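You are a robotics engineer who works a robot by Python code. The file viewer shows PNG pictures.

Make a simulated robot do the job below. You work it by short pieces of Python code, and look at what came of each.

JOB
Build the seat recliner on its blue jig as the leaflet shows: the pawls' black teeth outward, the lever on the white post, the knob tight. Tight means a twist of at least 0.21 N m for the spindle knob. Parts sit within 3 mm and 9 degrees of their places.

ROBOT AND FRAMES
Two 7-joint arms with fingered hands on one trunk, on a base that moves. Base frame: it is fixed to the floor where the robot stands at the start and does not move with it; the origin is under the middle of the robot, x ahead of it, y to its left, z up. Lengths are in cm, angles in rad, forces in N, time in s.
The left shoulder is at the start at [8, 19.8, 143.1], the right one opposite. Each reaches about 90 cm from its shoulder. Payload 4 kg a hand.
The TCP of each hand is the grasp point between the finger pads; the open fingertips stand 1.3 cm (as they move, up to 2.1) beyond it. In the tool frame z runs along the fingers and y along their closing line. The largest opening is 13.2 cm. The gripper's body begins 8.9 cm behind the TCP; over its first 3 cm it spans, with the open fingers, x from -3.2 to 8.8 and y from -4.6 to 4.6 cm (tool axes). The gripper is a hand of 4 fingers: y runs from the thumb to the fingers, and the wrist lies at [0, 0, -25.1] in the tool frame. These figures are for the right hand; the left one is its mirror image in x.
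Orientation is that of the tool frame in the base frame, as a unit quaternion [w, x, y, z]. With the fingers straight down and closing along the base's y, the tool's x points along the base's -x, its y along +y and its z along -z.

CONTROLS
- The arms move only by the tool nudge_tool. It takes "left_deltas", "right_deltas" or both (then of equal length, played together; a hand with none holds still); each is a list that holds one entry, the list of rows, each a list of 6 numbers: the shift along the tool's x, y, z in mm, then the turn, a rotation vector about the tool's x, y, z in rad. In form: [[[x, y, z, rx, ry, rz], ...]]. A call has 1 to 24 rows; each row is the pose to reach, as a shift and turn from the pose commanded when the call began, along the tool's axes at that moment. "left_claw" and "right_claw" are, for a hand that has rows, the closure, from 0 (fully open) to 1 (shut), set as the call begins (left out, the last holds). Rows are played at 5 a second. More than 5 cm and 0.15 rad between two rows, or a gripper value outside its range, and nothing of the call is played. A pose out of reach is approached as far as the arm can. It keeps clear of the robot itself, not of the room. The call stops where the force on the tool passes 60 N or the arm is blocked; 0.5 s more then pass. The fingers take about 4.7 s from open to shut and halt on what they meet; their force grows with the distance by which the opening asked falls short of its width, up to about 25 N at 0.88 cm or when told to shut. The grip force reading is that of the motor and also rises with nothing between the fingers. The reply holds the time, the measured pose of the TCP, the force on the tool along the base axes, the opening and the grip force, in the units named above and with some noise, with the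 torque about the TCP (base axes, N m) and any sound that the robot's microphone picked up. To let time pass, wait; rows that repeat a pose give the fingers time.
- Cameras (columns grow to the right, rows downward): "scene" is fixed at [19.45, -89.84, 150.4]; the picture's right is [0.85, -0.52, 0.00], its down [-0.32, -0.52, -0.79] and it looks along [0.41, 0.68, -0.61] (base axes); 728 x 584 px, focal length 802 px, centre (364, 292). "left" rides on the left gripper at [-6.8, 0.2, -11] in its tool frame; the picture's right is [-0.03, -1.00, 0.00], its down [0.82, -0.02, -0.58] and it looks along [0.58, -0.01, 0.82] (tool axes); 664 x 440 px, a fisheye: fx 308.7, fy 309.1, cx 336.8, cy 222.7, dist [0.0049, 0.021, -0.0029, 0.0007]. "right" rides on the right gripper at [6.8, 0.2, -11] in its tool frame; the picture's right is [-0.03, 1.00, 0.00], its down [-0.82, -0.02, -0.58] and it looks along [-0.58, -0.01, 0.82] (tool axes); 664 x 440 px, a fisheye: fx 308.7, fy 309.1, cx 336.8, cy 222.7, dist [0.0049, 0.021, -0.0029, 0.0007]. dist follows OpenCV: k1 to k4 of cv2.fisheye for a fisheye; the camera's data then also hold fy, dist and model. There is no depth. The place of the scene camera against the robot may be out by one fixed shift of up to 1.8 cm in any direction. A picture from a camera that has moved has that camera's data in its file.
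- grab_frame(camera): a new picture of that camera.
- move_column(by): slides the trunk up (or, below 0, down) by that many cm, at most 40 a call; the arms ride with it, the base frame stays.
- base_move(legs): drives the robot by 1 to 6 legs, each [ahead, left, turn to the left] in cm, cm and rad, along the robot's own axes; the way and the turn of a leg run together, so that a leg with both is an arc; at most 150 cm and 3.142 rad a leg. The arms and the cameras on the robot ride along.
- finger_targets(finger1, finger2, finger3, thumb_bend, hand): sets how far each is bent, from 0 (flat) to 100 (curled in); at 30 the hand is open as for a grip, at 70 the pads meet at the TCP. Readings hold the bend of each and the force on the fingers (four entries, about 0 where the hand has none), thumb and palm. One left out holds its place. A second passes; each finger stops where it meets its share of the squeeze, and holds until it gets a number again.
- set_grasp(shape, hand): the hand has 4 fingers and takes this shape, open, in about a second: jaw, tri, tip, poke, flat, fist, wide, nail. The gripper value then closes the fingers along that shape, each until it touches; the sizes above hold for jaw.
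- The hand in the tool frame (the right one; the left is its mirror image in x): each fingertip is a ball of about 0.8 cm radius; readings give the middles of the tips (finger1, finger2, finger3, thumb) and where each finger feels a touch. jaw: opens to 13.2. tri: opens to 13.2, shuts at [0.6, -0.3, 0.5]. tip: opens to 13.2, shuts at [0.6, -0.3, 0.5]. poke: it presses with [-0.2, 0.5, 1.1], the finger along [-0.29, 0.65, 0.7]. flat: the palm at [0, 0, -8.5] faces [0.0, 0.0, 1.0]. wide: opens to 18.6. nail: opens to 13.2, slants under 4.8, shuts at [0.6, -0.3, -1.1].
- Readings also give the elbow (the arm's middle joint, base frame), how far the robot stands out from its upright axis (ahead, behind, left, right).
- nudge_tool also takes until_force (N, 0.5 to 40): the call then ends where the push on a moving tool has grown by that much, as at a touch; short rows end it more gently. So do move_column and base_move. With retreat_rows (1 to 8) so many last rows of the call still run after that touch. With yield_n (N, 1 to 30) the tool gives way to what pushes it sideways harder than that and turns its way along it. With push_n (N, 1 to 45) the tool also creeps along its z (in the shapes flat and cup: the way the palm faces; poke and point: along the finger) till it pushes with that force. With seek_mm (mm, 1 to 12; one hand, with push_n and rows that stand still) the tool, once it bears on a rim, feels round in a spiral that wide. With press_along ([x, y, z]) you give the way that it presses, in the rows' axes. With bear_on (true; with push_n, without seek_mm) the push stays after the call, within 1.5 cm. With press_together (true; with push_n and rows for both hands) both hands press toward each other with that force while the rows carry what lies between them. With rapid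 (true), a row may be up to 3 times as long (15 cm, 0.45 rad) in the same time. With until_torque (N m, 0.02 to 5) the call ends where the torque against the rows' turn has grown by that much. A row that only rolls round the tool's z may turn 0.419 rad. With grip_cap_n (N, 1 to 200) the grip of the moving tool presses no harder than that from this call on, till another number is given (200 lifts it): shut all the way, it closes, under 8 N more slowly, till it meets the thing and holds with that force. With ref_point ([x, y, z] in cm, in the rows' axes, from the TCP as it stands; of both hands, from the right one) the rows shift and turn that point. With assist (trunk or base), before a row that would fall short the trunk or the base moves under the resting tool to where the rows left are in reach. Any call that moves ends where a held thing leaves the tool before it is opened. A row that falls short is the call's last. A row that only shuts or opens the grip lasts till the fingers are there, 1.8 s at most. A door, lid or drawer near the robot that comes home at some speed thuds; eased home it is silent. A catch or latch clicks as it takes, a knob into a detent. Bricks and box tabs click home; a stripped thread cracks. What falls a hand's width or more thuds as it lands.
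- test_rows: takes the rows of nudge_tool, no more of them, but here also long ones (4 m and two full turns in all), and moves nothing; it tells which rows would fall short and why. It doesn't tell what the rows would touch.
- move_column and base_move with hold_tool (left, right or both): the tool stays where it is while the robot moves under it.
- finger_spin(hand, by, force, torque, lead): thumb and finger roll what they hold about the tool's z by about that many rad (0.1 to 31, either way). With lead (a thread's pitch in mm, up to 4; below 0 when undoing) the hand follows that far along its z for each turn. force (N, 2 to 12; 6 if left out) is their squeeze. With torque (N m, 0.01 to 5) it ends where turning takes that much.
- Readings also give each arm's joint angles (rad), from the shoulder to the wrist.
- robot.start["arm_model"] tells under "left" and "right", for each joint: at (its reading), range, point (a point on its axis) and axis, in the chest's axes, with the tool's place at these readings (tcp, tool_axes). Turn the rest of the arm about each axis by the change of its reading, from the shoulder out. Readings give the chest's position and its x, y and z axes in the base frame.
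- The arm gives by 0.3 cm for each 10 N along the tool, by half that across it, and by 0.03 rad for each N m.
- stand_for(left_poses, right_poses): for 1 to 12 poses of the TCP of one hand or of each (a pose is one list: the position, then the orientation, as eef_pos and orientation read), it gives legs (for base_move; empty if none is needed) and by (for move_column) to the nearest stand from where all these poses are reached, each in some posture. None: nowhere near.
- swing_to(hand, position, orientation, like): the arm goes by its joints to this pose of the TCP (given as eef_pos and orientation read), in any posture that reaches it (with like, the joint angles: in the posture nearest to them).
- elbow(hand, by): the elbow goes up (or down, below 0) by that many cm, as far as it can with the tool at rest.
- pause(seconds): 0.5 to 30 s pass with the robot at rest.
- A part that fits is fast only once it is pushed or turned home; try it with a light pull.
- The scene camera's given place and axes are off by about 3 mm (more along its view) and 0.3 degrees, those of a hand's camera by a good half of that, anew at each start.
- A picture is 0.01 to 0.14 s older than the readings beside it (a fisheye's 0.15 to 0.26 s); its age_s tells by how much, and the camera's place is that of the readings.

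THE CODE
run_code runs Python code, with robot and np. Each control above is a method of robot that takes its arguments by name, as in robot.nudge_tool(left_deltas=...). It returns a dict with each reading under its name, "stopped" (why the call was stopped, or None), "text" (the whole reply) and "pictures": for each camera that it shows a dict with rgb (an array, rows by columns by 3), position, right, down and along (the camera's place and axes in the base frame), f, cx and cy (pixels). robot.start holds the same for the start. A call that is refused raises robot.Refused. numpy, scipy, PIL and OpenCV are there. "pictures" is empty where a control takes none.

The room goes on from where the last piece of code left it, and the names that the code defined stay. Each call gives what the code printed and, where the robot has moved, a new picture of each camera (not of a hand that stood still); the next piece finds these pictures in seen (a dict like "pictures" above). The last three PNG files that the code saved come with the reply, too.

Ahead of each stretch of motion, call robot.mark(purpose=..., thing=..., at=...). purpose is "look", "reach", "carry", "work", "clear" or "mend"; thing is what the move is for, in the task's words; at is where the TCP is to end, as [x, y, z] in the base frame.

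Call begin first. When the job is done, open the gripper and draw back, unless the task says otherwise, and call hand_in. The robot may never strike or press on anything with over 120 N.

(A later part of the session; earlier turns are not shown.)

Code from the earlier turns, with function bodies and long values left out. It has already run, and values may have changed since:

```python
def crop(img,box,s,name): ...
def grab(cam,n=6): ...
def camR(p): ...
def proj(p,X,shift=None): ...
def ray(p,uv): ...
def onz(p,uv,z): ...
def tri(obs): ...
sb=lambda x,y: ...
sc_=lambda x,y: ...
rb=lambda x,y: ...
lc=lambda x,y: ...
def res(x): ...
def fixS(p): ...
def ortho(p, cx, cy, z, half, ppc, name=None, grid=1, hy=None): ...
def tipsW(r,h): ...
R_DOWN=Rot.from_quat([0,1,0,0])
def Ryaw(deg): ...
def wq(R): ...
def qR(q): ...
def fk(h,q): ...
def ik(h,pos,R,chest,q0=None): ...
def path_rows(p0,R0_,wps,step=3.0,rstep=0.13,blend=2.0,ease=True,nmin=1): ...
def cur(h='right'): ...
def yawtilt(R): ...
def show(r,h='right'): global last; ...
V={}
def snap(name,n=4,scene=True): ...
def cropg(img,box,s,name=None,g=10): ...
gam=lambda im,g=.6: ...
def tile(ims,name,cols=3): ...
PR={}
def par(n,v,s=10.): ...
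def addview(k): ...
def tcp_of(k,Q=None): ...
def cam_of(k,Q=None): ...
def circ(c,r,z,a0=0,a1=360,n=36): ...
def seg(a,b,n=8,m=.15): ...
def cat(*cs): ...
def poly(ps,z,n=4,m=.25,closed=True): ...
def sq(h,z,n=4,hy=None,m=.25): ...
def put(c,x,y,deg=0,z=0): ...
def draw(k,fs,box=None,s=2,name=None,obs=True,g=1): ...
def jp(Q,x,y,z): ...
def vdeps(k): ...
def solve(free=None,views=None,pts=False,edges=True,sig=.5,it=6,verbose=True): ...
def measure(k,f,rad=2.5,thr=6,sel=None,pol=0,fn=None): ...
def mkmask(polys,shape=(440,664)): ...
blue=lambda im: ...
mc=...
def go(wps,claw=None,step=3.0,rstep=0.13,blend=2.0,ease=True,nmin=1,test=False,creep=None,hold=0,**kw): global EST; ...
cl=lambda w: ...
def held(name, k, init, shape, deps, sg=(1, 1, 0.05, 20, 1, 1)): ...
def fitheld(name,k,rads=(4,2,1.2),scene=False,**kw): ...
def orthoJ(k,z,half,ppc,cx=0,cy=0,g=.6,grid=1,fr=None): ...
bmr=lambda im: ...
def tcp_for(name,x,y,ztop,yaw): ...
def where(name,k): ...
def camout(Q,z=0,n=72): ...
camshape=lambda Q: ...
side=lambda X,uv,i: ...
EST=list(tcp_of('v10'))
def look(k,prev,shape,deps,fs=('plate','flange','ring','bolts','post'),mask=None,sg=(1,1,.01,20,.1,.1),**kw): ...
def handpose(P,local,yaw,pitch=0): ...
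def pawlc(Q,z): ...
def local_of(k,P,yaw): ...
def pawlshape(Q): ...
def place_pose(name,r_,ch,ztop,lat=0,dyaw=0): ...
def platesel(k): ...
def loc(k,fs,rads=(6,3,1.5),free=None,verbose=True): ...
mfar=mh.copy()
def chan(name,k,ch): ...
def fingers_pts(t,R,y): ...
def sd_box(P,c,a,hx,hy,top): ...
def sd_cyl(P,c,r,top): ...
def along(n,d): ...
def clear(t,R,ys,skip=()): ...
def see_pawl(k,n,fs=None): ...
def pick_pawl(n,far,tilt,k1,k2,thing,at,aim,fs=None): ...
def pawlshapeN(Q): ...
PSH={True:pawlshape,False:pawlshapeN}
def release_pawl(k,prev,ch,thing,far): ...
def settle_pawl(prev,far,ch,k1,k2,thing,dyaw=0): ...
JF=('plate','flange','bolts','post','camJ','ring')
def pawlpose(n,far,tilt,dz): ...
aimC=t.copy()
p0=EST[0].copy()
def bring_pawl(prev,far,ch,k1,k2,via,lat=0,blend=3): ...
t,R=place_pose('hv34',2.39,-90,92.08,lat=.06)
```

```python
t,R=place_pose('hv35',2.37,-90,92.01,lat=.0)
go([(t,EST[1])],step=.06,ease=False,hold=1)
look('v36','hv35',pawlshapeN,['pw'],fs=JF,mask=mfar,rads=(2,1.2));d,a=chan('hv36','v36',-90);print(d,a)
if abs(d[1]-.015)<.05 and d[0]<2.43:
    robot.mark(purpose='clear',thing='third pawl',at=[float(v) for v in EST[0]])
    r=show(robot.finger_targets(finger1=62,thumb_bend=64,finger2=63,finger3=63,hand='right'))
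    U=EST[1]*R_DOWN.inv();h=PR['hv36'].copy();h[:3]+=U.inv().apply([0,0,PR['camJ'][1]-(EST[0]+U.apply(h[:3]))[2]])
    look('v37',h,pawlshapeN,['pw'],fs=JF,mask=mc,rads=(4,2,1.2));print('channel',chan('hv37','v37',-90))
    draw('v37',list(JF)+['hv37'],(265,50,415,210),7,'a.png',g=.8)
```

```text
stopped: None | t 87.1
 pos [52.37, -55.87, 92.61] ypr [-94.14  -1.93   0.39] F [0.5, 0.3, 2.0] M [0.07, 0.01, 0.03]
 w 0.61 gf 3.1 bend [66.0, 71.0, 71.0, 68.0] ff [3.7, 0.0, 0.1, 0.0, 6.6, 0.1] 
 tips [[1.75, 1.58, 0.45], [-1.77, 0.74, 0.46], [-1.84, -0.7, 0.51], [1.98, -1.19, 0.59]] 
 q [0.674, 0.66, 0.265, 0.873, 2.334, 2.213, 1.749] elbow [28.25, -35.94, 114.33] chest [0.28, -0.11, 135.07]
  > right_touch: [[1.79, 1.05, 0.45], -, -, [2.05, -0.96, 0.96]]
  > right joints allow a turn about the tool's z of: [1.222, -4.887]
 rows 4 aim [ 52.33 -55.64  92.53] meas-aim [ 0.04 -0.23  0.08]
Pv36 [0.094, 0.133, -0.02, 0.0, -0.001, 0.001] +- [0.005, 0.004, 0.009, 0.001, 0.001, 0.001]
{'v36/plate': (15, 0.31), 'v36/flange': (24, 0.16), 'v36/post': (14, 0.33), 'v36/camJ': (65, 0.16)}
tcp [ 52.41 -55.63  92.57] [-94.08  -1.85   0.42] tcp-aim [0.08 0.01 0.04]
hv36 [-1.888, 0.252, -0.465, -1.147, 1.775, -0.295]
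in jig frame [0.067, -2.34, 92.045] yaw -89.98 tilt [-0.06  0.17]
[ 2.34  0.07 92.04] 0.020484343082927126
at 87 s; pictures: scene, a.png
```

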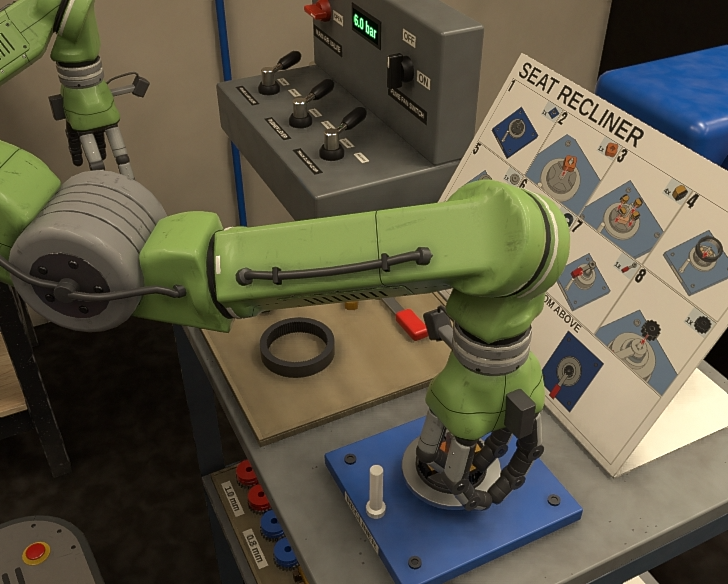

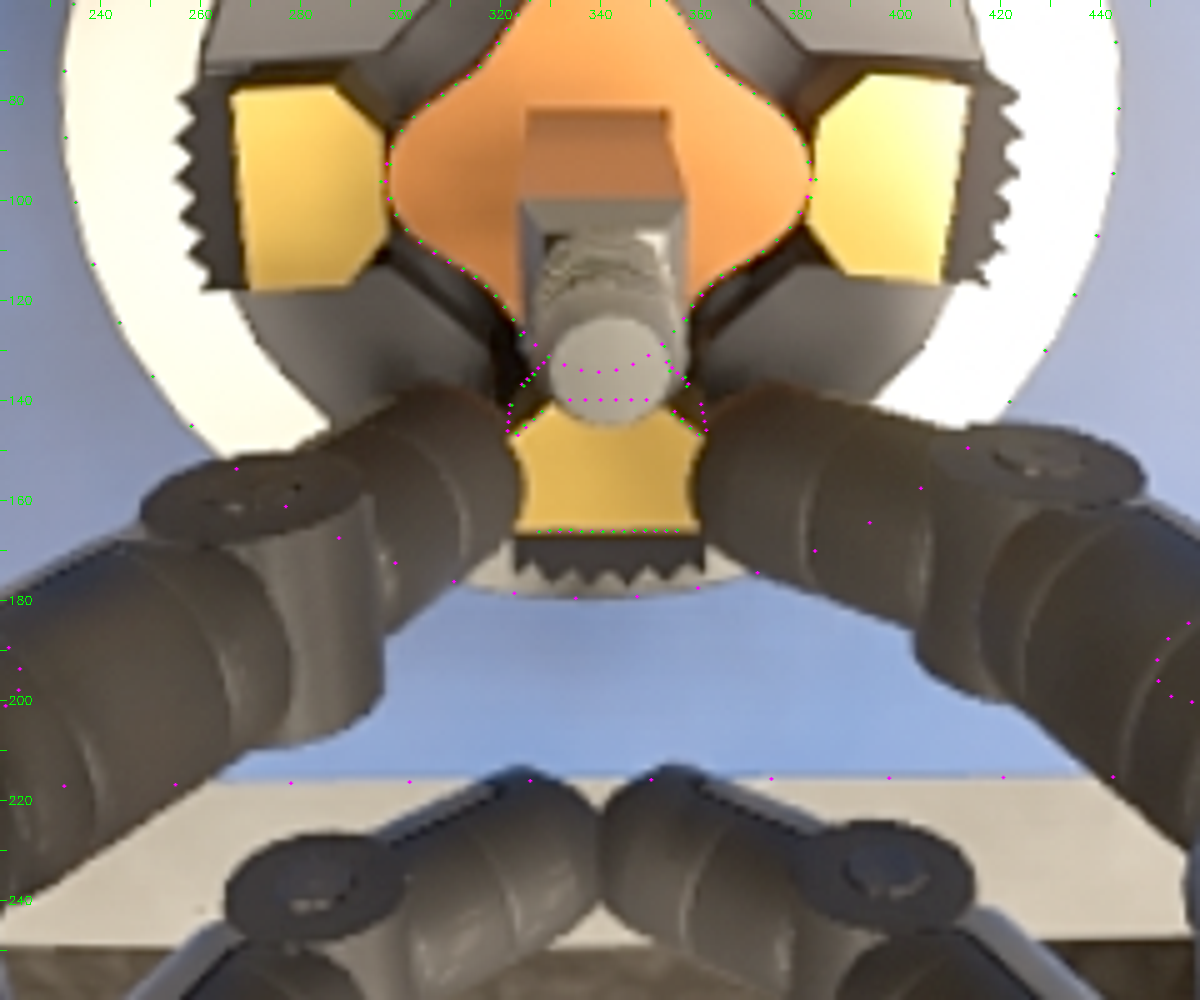

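```python
release_pawl('v37','hv36',-90,'third pawl',False)
```

```text
stopped: None | t 88.6
 pos [52.31, -55.83, 92.49] ypr [-93.98  -1.69   0.3 ] F [0.9, 0.1, 1.0] M [0.01, -0.03, -0.05]
 w 2.53 gf 0.0 bend [63.0, 63.0, 63.0, 62.0] ff [0.8, 0.0, 0.0, 0.0, 0.1, 0.0] 
 tips [[1.9, 2.0, 0.52], [-1.79, 1.91, 0.66], [-1.88, -1.97, 0.51], [1.9, -2.01, 0.51]] 
 q [0.674, 0.658, 0.267, 0.873, 2.334, 2.217, 1.747] elbow [28.25, -35.94, 114.33] chest [0.31, -0.12, 135.07]
  > left_mean force: [0.03, 0.12, -0.13]
  > right_mean force: [0.35, -0.1, 1.89]
  > right_touch: [[2.29, 1.95, 1.4], -, -, -]
  > right joints allow a turn about the tool's z of: [1.222, -4.887]
 rows 1 aim [ 52.41 -55.63  92.57] meas-aim [-0.1  -0.2  -0.08]
Pv37 [0.014, 0.089, 0.045, -0.0, -0.001, -0.0] +- [0.005, 0.004, 0.008, 0.001, 0.001, 0.001]
{'v37/plate': (18, 0.32), 'v37/flange': (28, 0.17), 'v37/post': (14, 0.21), 'v37/camJ': (64, 0.17)}
tcp [ 52.31 -55.61  92.53] [-94.07  -1.75   0.32] tcp-aim [-0.09  0.02 -0.04]
hv37 [-1.891, 0.238, -0.974, -1.084, 1.778, -0.301]
in jig frame [-0.04, -2.341, 91.5] yaw -89.91 tilt [0.04 0.05]
channel (array([ 2.34, -0.04, 91.5 ]), np.float64(0.09273138061706732))
at 89 s; pictures: scene, right, a.png
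```

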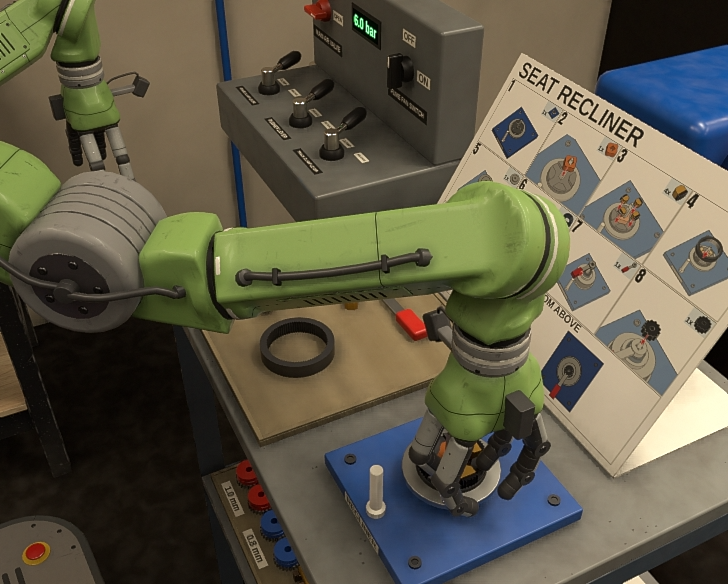

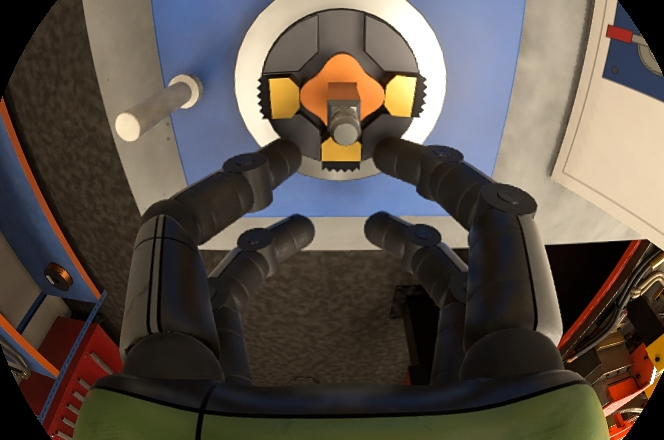

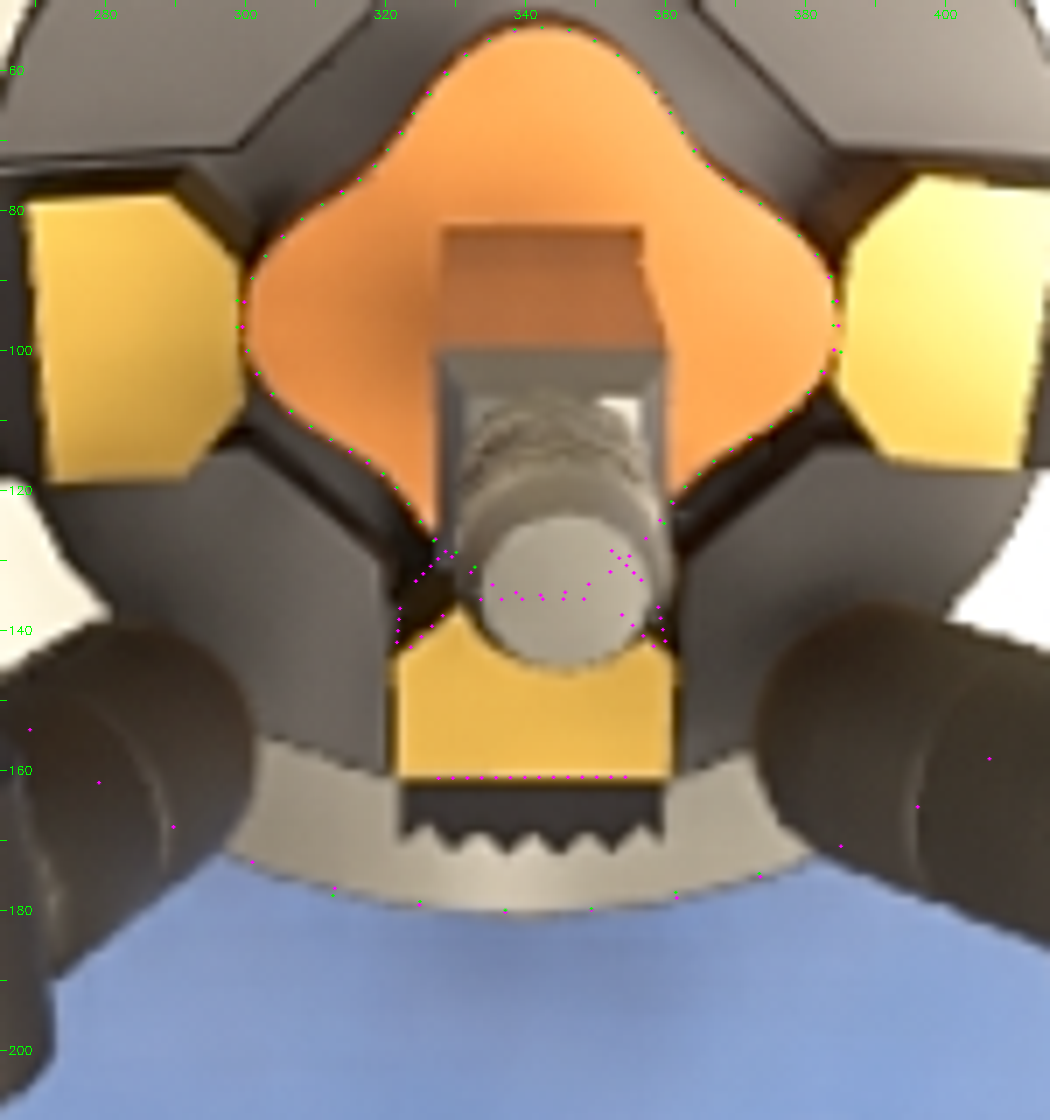

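```python
solve(pts=True,it=2,verbose=False)
for n in('he','jig','pw','camJ','flange','sptop','post','ring','cover','lever'): print(n,np.round(PR[n],3).tolist())
EST[:]=tcp_of('v37')
t,R=pawlpose('pB',True,17,2.2);p0=EST[0].copy();aimB=t.copy()
print(clear(*pawlpose('pB',True,17,.05),(2.0,1.4,.8,.5),('pD','pC','pB')))
w=[([p0[0],p0[1],98.6],EST[1]),(t+[-1.2,-7,6.5],None),(t+[0,0,2.5],R),(t,R)]
go(w,step=2.4,test=True)
robot.mark(purpose='reach',thing='fourth pawl',at=[float(v) for v in pawlpose('pB',True,17,0)[0]])
r=go(w,step=2.4,blend=2.5)
see_pawl('v38','pB')
cropg(gam(V['v38_s']['rgb'],.7),(395,405,515,520),8,'b.png');
```

```text
he [-0.107, -0.185, -0.07, -0.004, -0.001, -0.001]
jig [52.883, -51.507, -5.286]
pw [0.817, 0.45, 0.33, 0.688, 0.42, 88.012]
camJ [0.129, 91.611]
flange [4.636, 89.942]
sptop [0.314, 95.85]
post [-7.994, 0.576, 93.584]
ring [49.512, -26.633, 4.302, 88.604]
cover [59.346, -13.537, 4.289, 87.209, 0.747, 88.008]
lever [63.655, -22.052, -93.834, 0.525, 87.805, 1.508]
{'cover': (0.99, (-1, -1), 2.0), 'hub': (0.16, (-1, 1), 2.0), 'arm': (0.91, (1, 1), 2.0)}
21 every row is in reach
right fingertips at the last pose, as now bent (base frame): [[62.9, -21.1, 91.2], [60.8, -23.7, 90.1], [57.8, -21.5, 90.2], [59.8, -18.6, 91.2]]
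stopped: None | t 93.9
 pos [60.42, -21.55, 91.2] ypr [-126.78   17.03   -0.09] F [-0.1, 0.0, 0.3] M [0.03, 0.02, -0.02]
 w 2.35 gf 0.0 bend [63.0, 63.0, 63.0, 63.0] ff [0.0, 0.0, 0.0, 0.0, 0.0, 0.0] 
 tips [[1.86, 1.9, 0.49], [-1.79, 1.91, 0.66], [-1.88, -1.97, 0.51], [1.92, -1.85, 0.51]] 
 q [0.159, 0.401, 0.171, 1.368, 2.604, 2.25, 2.894] elbow [26.67, -22.76, 107.89] chest [0.34, -0.14, 135.4]
  > right joints allow a turn about the tool's z of: [0.0, -5.934]
 rows 21 aim [ 60.1  -21.25  91.2 ] meas-aim [ 0.32 -0.3   0.  ]
Pv38 [-0.078, 0.134, 0.16, 0.001, 0.0, 0.001] +- [0.007, 0.009, 0.014, 0.001, 0.001, 0.001]
{'v38/ring': (16, 0.06), 'v38/cover': (50, 0.12), 'v38/lever': (8, 0.05)}
pB [ 59.14 -22.69  53.3 ] -> [ 59.13 -22.7   52.09] tcp [ 60.31 -21.26  91.35]
at 94 s; pictures: scene, right, a.png, b.png
```

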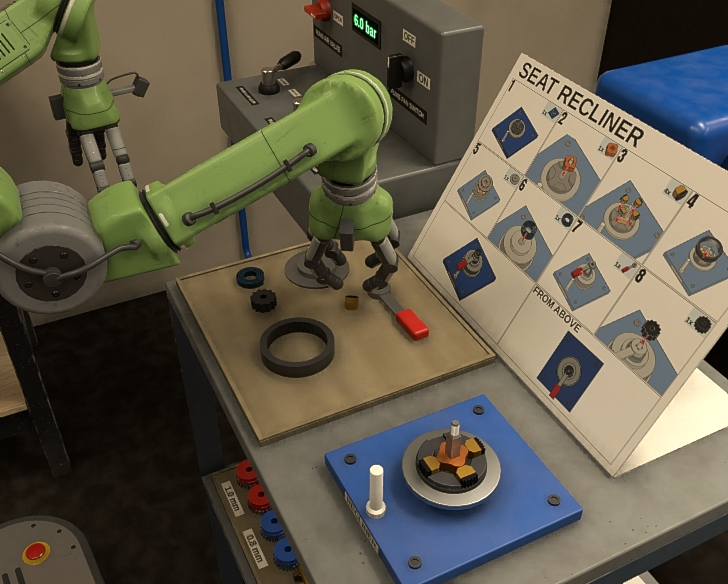

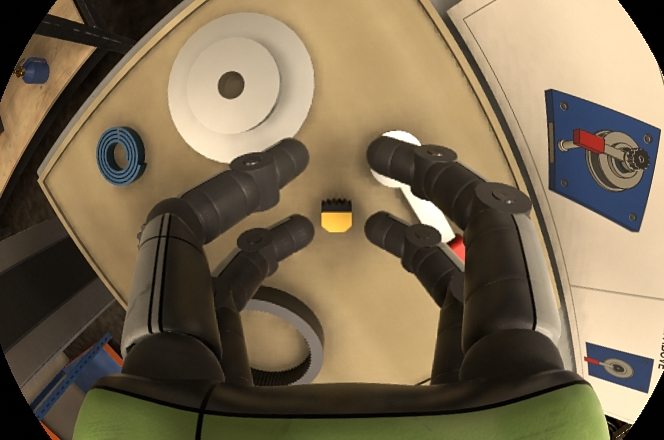

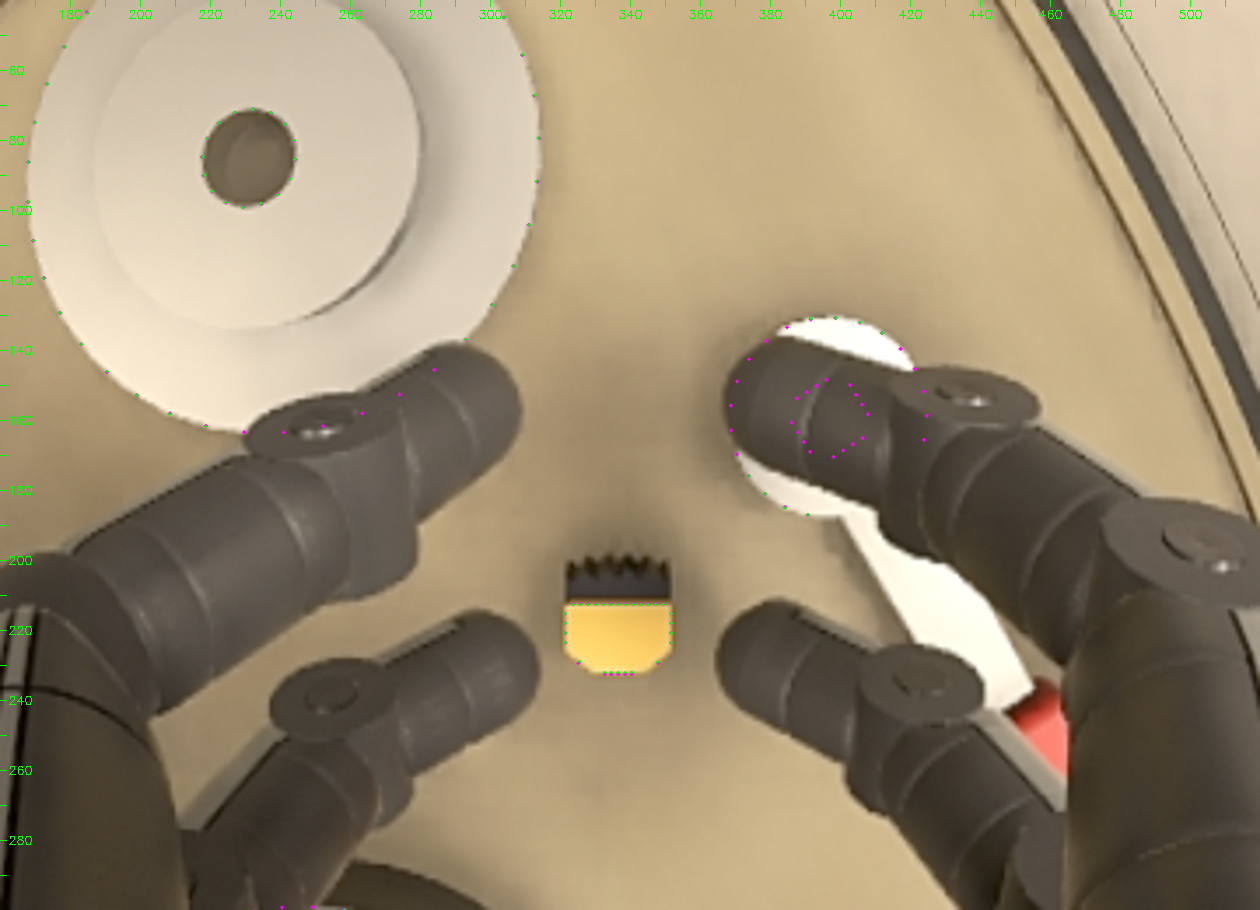

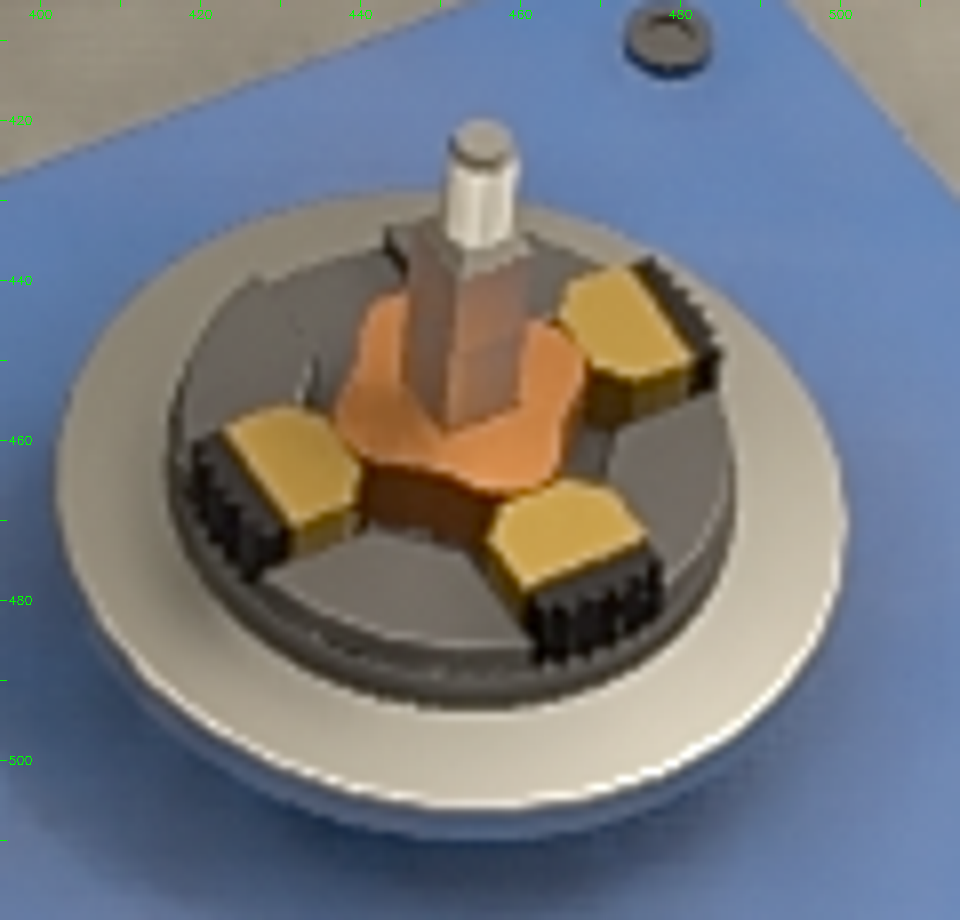

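```python
def pawlpose(n,far,tilt,dz):
    x,y,a=PR[n];P=[x+.15*np.cos(np.radians(a)),y+.15*np.sin(np.radians(a)),PR['pw'][5]+dz]
    return handpose(P,[1.77,.06,-.45],-125.3,tilt)
t,R=pawlpose('pB',True,17,.03);go([(t+[0,0,1.3],R),(t,R)],step=.45,test=True)
pick_pawl('pB',True,17,'v39','v40','fourth pawl',[53.2,-47.3,93.0],aimB)
```

```text
8 every row is in reach
right fingertips at the last pose, as now bent (base frame): [[62.6, -21.0, 88.8], [60.6, -23.7, 87.7], [57.5, -21.6, 87.8], [59.6, -18.7, 88.9]]
stopped: None | t 95.8
 pos [60.19, -21.46, 88.97] ypr [-125.32   16.92    0.33] F [0.0, -0.2, 1.5] M [-0.01, 0.0, 0.04]
 w 2.35 gf 0.0 bend [63.0, 63.0, 63.0, 63.0] ff [0.1, 2.0, 0.0, 0.1, 0.1, 0.0] 
 tips [[1.86, 1.9, 0.49], [-1.86, 1.93, 0.59], [-1.88, -1.97, 0.51], [1.92, -1.85, 0.51]] 
 q [0.157, 0.393, 0.138, 1.353, 2.656, 2.159, 2.913] elbow [25.82, -22.65, 107.49] chest [0.33, -0.13, 135.4]
  > right_touch: [-, [-2.3, 1.8, 1.44], -, -]
  > right joints allow a turn about the tool's z of: [0.0, -5.934]
 rows 8 aim [ 60.08 -21.27  88.99] meas-aim [ 0.11 -0.19 -0.02]
left to go [-0.03 -0.03 -0.07]
stopped: None | t 97.4
 pos [60.2, -21.49, 88.98] ypr [-125.32   16.92    0.33] F [-0.6, -0.7, 3.8] M [-0.05, 0.01, 0.0]
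 w 0.22 gf 3.3 bend [70.0, 67.0, 66.0, 70.0] ff [0.1, 6.0, 4.0, 0.0, 0.0, 0.0] 
 tips [[1.8, 0.69, 0.47], [-1.85, 1.32, 0.53], [-1.83, -1.53, 0.53], [1.88, -0.57, 0.55]] 
 q [0.157, 0.394, 0.138, 1.353, 2.655, 2.157, 2.913] elbow [25.82, -22.65, 107.49] chest [0.3, -0.13, 135.4]
  > left_mean force: [-0.05, 0.03, -0.11]
  > right_mean force: [0.85, -0.15, 2.92]
  > right_touch: [-, [-1.97, 0.91, 0.8], [-1.8, -0.99, 0.74], -]
  > right joints allow a turn about the tool's z of: [0.0, -5.934]
 rows 4 aim [ 60.08 -21.26  89.  ] meas-aim [ 0.12 -0.23 -0.02]
hv39 [1.905, -0.041, -0.447, 178.426, 16.893, -0.457]
stopped: None | t 98.9
 pos [60.22, -21.36, 91.4] ypr [-125.45   16.87    0.16] F [-0.2, -0.7, -0.3] M [0.02, 0.01, -0.04]
 w 0.21 gf 3.4 bend [70.0, 67.0, 66.0, 70.0] ff [0.1, 3.2, 3.3, 0.1, 0.1, 0.1] 
 tips [[1.8, 0.69, 0.47], [-1.85, 1.32, 0.53], [-1.83, -1.53, 0.53], [1.88, -0.57, 0.55]] 
 q [0.157, 0.387, 0.183, 1.379, 2.595, 2.262, 2.868] elbow [26.64, -22.59, 107.69] chest [0.33, -0.14, 135.4]
  > right_touch: [-, [-1.79, 0.71, 0.62], [-1.92, -0.86, 0.53], -]
  > right joints allow a turn about the tool's z of: [0.175, -5.934]
 rows 6 aim [ 60.1  -21.3   91.49] meas-aim [ 0.12 -0.06 -0.09]
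Pv40 [-0.036, -0.014, -0.093, 0.001, -0.0, 0.001] +- [0.007, 0.008, 0.014, 0.001, 0.001, 0.001]
{'v40/ring': (14, 0.15), 'v40/cover': (50, 0.14), 'v40/lever': (6, 0.16)}
tcp [ 60.09 -21.24  91.32] [-125.39   16.98    0.19] tcp-aim [-0.01  0.06 -0.18]
hv40 [1.89, -0.038, -0.448, 179.134, 16.876, -0.454]
in jig frame [3.513, 29.365, 90.336] yaw 59.01 tilt [-0.1  -0.39]
at 99 s; pictures: scene, right, a.png
```

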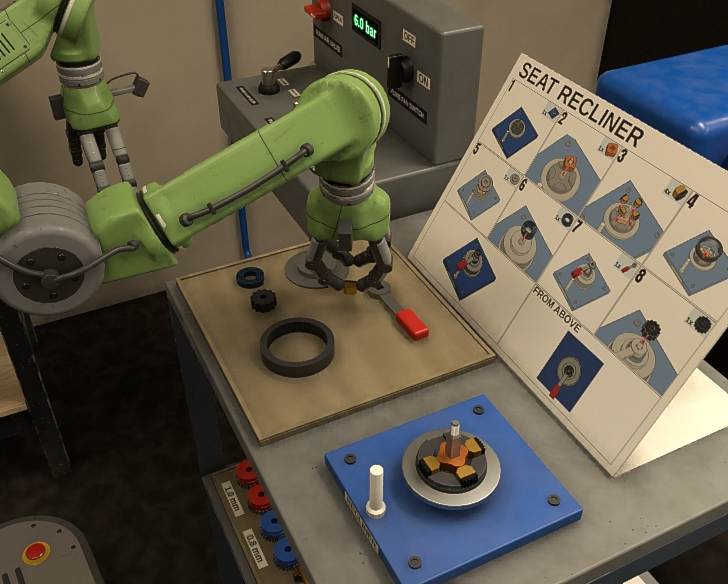

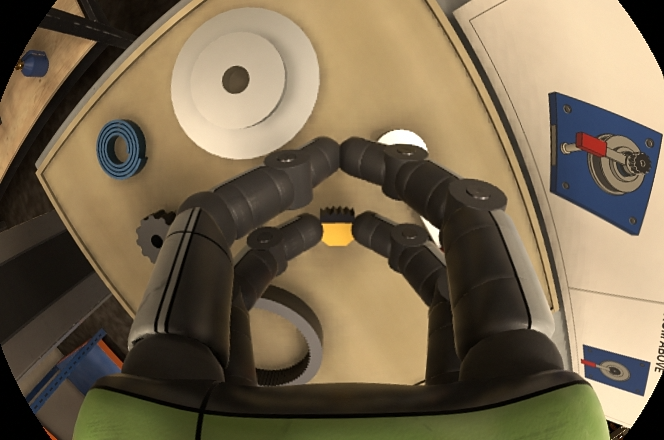

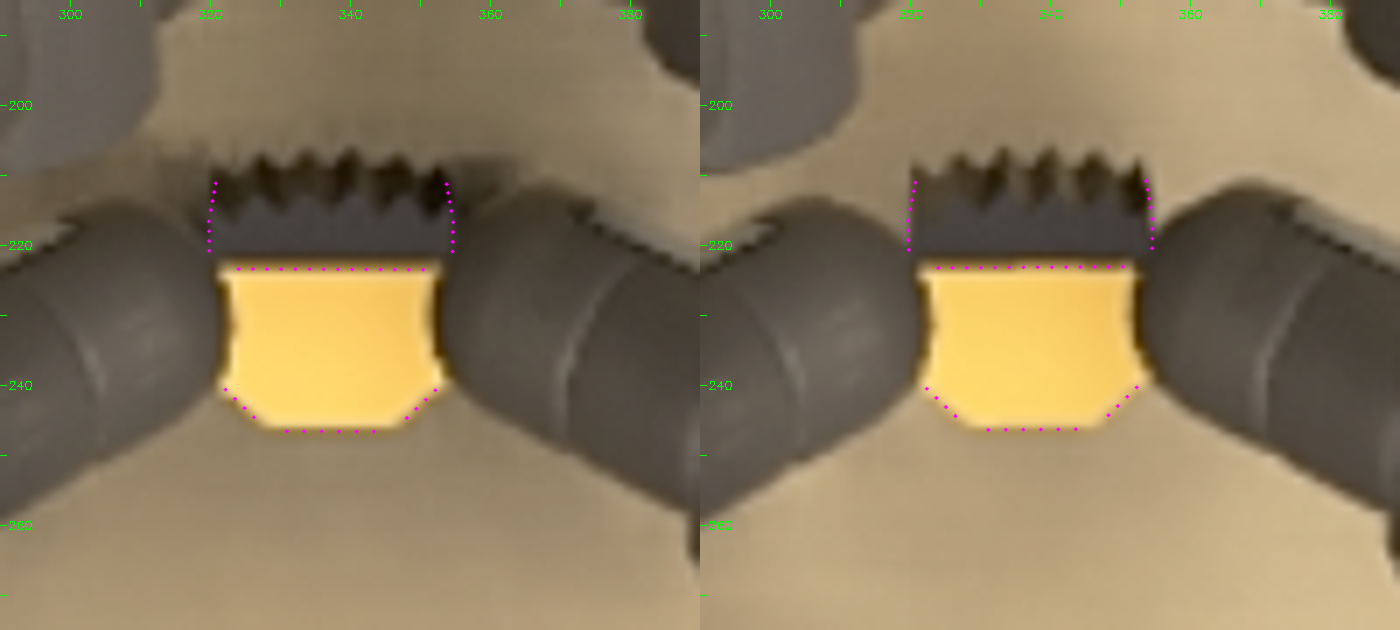

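```python
def bring_pawl(prev,far,ch,k1,k2,via,lat=0,blend=3):
    zc=PR['camJ'][1]
    t,R=place_pose(prev,2.48,ch,zc+1.6,lat)
    go(via(t,R)+[(t,R)],step=2.2,blend=blend)
    shp=PSH[far];sel=lambda X,uv,i:i<14 or i>=20
    look(k1,prev,shp,['pw'],fs=JF,mask=mfar,rads=(2,1.2),sel=sel);print('channel',chan('h'+k1,k1,ch))
    EST[0]=(EST[0]+t)/2
    t,R=place_pose('h'+k1,2.42,ch,zc+.62,lat)
    go([(t+[0,0,.6],R),(t,R)],step=.25,blend=.2,until_force=2.5)
    look(k2,'h'+k1,shp,['pw'],fs=JF,mask=mfar,rads=(2,1.2),sel=sel);print('channel',chan('h'+k2,k2,ch))
    draw(k2,list(JF)+['h'+k2],(270,170,420,330) if far else (265,50,415,210),7,'a.png',g=.8)
p0=EST[0].copy()
bring_pawl('hv40',True,90,'v41','v42',lambda t,R:[(p0+[-1,-4,3.5],None),(t+[.3,1.5,2.5],R),(t+[0,0,1.2],R)],lat=.02)
```

```text
stopped: None | t 103.2
 pos [53.06, -47.58, 94.28] ypr [-94.57  17.    -0.44] F [-0.2, -0.7, 0.3] M [-0.01, -0.03, -0.01]
 w 0.26 gf 2.8 bend [71.0, 67.0, 66.0, 70.0] ff [0.1, 3.3, 3.3, 0.0, 0.0, 0.0] 
 tips [[1.8, 0.69, 0.47], [-1.85, 1.32, 0.53], [-1.83, -1.53, 0.53], [1.88, -0.57, 0.55]] 
 q [0.667, 0.663, 0.279, 0.855, 2.372, 2.564, 1.599] elbow [28.51, -36.04, 114.87] chest [0.35, -0.12, 135.3]
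  > right_touch: [-, [-1.8, 0.66, 0.65], [-1.9, -0.89, 0.48], -]
  > right joints allow a turn about the tool's z of: [1.396, -4.712]
 rows 16 aim [ 53.26 -47.37  94.19] meas-aim [-0.2  -0.21  0.09]
Pv41 [0.032, -0.005, -0.11, 0.001, -0.0, 0.0] +- [0.007, 0.008, 0.011, 0.001, 0.001, 0.001]
{'v41/plate': (26, 0.12), 'v41/flange': (17, 0.16), 'v41/bolts': (24, 0.16), 'v41/camJ': (45, 0.19)}
tcp [ 53.07 -47.5   94.23] [-94.65  17.08  -0.43] tcp-aim [-0.19 -0.13  0.04]
hv41 [1.9, -0.031, -0.448, 179.402, 16.871, -0.448]
in jig frame [-0.201, 2.325, 93.242] yaw 90.18 tilt [-0.21  0.14]
channel (array([ 2.33,  0.2 , 93.24]), np.float64(0.18376155946214112))
stopped: None | t 104.9
 pos [53.34, -47.47, 93.17] ypr [-94.65  16.51  -0.43] F [-0.4, 0.6, 0.2] M [0.02, 0.01, 0.01]
 w 0.26 gf 3.3 bend [71.0, 67.0, 66.0, 70.0] ff [0.1, 3.3, 3.3, 0.0, 0.0, 0.1] 
 tips [[1.8, 0.69, 0.47], [-1.85, 1.32, 0.53], [-1.83, -1.53, 0.53], [1.88, -0.57, 0.55]] 
 q [0.661, 0.674, 0.239, 0.862, 2.412, 2.499, 1.648] elbow [28.24, -35.73, 114.84] chest [0.36, -0.11, 135.3]
  > right_touch: [-, [-1.79, 0.66, 0.62], [-1.86, -0.88, 0.58], -]
  > right joints allow a turn about the tool's z of: [1.396, -4.887]
 rows 6 aim [ 53.26 -47.42  93.21] meas-aim [ 0.08 -0.05 -0.04]
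Pv42 [0.046, -0.03, 0.059, -0.001, -0.001, -0.0] +- [0.006, 0.007, 0.01, 0.001, 0.001, 0.001]
{'v42/plate': (26, 0.12), 'v42/flange': (17, 0.12), 'v42/bolts': (24, 0.19), 'v42/camJ': (57, 0.16)}
tcp [ 53.34 -47.41  93.23] [-94.65  16.46  -0.32] tcp-aim [0.08 0.01 0.02]
hv42 [1.898, -0.039, -0.447, 179.915, 16.865, -0.445]
in jig frame [0.055, 2.432, 92.261] yaw 90.65 tilt [ 0.4  -0.11]
channel (array([ 2.43, -0.05, 92.26]), np.float64(0.6512457924910677))
at 105 s; pictures: scene, right, a.png
```

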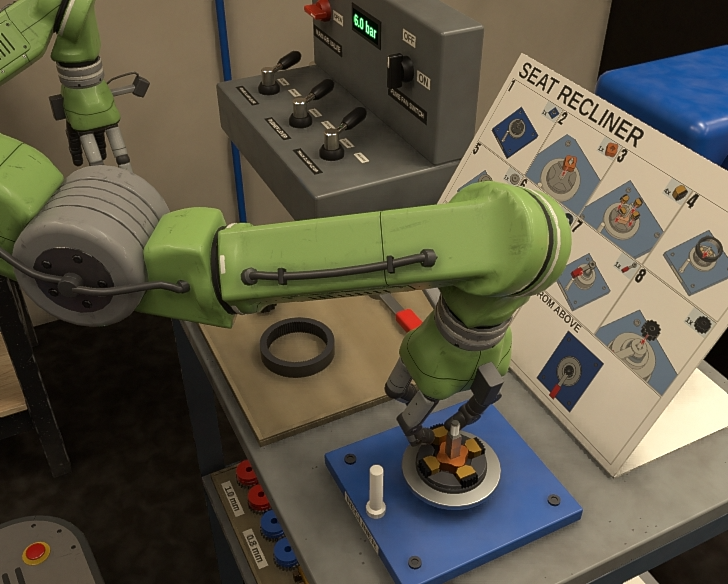

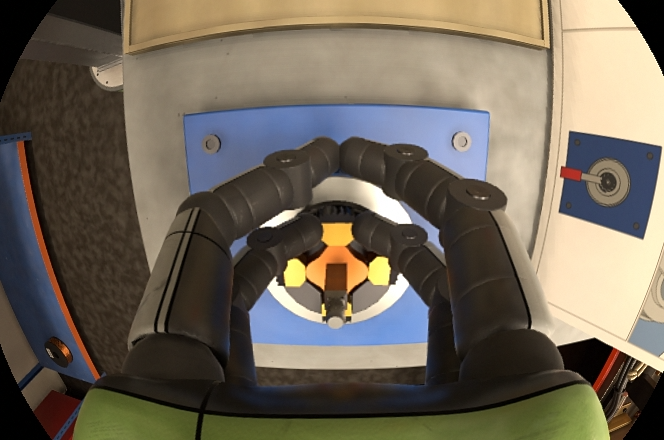

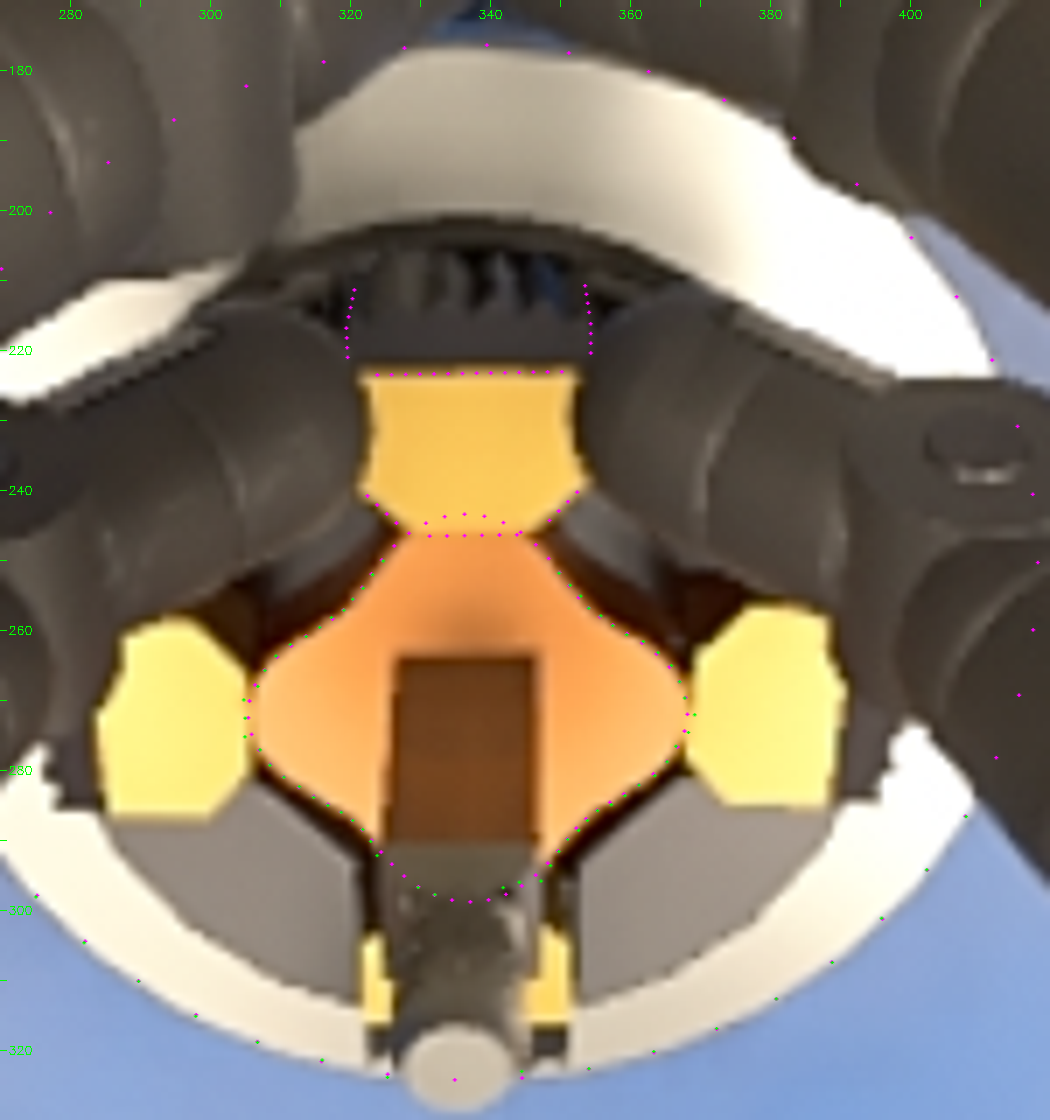

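```python
t,R=place_pose('hv42',2.38,90,PR['camJ'][1]+.55,lat=.035)
go([(t,EST[1])],step=.05,ease=False,hold=1)
look('v43','hv42',pawlshape,['pw'],fs=JF,mask=mfar,rads=(2,1.2));d,a=chan('hv43','v43',90);print(d,a)
if abs(d[1]-.025)<.05 and d[0]<2.44: release_pawl('v44','hv43',90,'fourth pawl',True)
```

```text
stopped: None | t 105.9
 pos [53.17, -47.71, 93.09] ypr [-94.65  16.51  -0.43] F [0.4, -0.1, -0.5] M [0.01, -0.02, 0.01]
 w 0.26 gf 2.8 bend [71.0, 67.0, 66.0, 70.0] ff [0.0, 3.3, 3.3, 0.0, 0.0, 0.0] 
 tips [[1.8, 0.69, 0.47], [-1.85, 1.32, 0.53], [-1.83, -1.53, 0.53], [1.88, -0.57, 0.55]] 
 q [0.663, 0.67, 0.241, 0.866, 2.41, 2.501, 1.644] elbow [28.4, -35.72, 114.77] chest [0.35, -0.12, 135.3]
  > right_touch: [-, [-1.77, 0.69, 0.58], [-1.99, -0.87, 0.51], -]
  > right joints allow a turn about the tool's z of: [1.396, -4.887]
 rows 4 aim [ 53.27 -47.46  93.14] meas-aim [-0.1  -0.25 -0.05]
Pv43 [0.013, 0.087, -0.029, -0.0, -0.001, -0.0] +- [0.006, 0.007, 0.01, 0.001, 0.001, 0.001]
{'v43/plate': (26, 0.12), 'v43/flange': (17, 0.14), 'v43/bolts': (24, 0.19), 'v43/camJ': (54, 0.15)}
tcp [ 53.14 -47.49  93.11] [-94.66  16.48  -0.29] tcp-aim [-0.12 -0.03 -0.03]
hv43 [1.89, -0.031, -0.448, 179.676, 16.849, -0.447]
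in jig frame [-0.125, 2.335, 92.145] yaw 90.4 tilt [ 0.37 -0.07]
[ 2.34  0.12 92.14] 0.40356610156646866
at 106 s; pictures: scene, a.png
```

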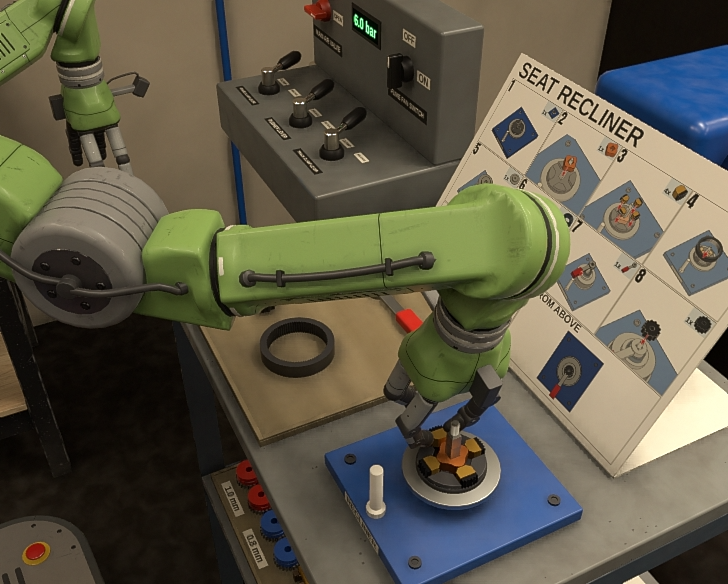

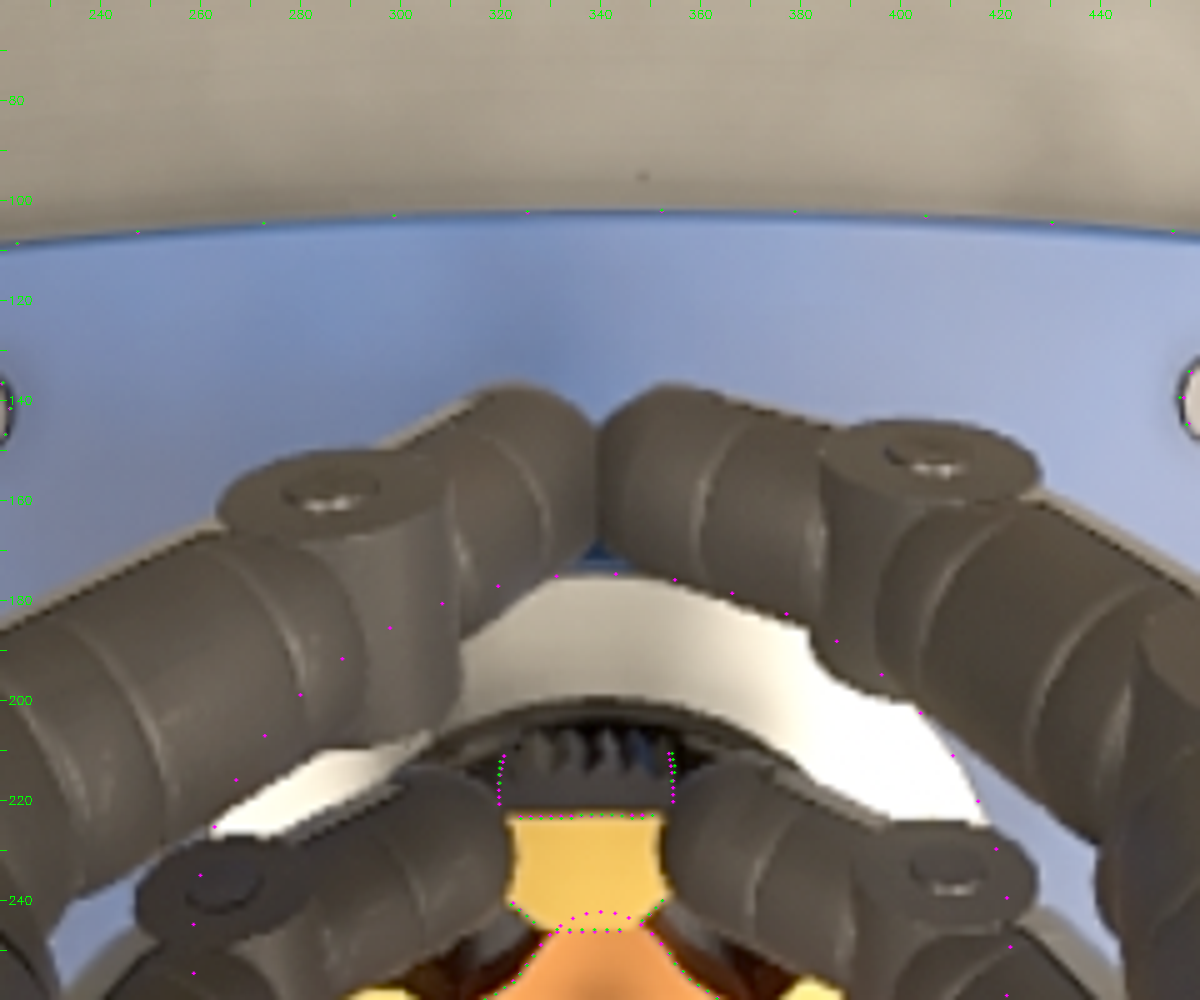

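```python
go([(EST[0]+[.06,0,-.02],EST[1])],step=.03,ease=False,hold=1)
look('v44','hv43',pawlshape,['pw'],fs=JF,mask=mfar,rads=(2,1.2));d,a=chan('hv44','v44',90);print(d,a)
if abs(d[1]-.02)<.06 and d[0]<2.44: release_pawl('v45','hv44',90,'fourth pawl',True)
```

```text
stopped: None | t 106.8
 pos [53.4, -47.56, 93.13] ypr [-94.65  16.51  -0.43] F [0.2, -0.3, -0.5] M [-0.02, -0.01, 0.02]
 w 0.26 gf 3.1 bend [71.0, 67.0, 66.0, 70.0] ff [0.0, 4.2, 3.5, 0.0, 0.1, 0.0] 
 tips [[1.8, 0.69, 0.47], [-1.85, 1.32, 0.53], [-1.83, -1.53, 0.53], [1.88, -0.57, 0.55]] 
 q [0.663, 0.675, 0.236, 0.862, 2.416, 2.492, 1.649] elbow [28.24, -35.59, 114.58] chest [0.33, -0.11, 135.3]
  > right_touch: [-, [-1.95, 0.72, 0.71], [-1.86, -0.9, 0.48], -]
  > right joints allow a turn about the tool's z of: [1.396, -4.887]
 rows 4 aim [ 53.2  -47.49  93.09] meas-aim [ 0.2  -0.07  0.04]
Pv44 [-0.118, 0.005, -0.007, 0.0, -0.001, -0.001] +- [0.006, 0.007, 0.01, 0.001, 0.001, 0.001]
{'v44/plate': (26, 0.1), 'v44/flange': (17, 0.17), 'v44/bolts': (24, 0.24), 'v44/camJ': (57, 0.18)}
tcp [ 53.25 -47.48  93.06] [-94.65  16.5   -0.33] tcp-aim [ 0.04  0.01 -0.03]
hv44 [1.892, -0.042, -0.448, 179.198, 16.833, -0.447]
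in jig frame [-0.035, 2.355, 92.09] yaw 89.96 tilt [0.34 0.1 ]
[ 2.36  0.04 92.09] -0.03536511445201995
stopped: None | t 107.8
 pos [53.43, -47.6, 93.09] ypr [-94.65  16.51  -0.43] F [0.7, 0.0, 0.5] M [-0.04, -0.01, 0.02]
 w 2.32 gf 0.1 bend [63.0, 63.0, 63.0, 63.0] ff [0.0, 0.6, 0.0, 0.1, 0.1, 0.0] 
 tips [[1.86, 1.89, 0.5], [-1.82, 1.96, 0.5], [-1.77, -1.97, 0.45], [1.9, -1.9, 0.5]] 
 q [0.663, 0.679, 0.23, 0.859, 2.421, 2.487, 1.653] elbow [28.6, -35.59, 114.7] chest [0.33, -0.1, 135.3]
  > left_mean force: [-0.08, 0.12, 0.07]
  > right_mean force: [0.04, 0.15, 0.5]
  > right_touch: [-, [-2.28, 1.93, 1.53], -, -]
  > right joints allow a turn about the tool's z of: [1.396, -4.887]
 rows 1 aim [ 53.25 -47.48  93.06] meas-aim [ 0.18 -0.12  0.03]
Pv45 [-0.102, 0.027, -0.0, -0.001, -0.001, -0.0] +- [0.006, 0.006, 0.01, 0.001, 0.001, 0.001]
{'v45/plate': (27, 0.13), 'v45/flange': (33, 0.18), 'v45/bolts': (29, 0.24), 'v45/camJ': (64, 0.19)}
tcp [ 53.29 -47.5   93.02] [-94.61  16.47  -0.3 ] tcp-aim [ 0.05 -0.02 -0.03]
hv45 [2.091, -0.105, -0.906, 178.109, 16.825, -0.433]
in jig frame [-0.051, 2.279, 91.562] yaw 88.96 tilt [0.38 0.4 ]
channel (array([ 2.28,  0.05, 91.56]), np.float64(-1.0411062505501718))
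at 108 s; pictures: scene, right, a.png
```

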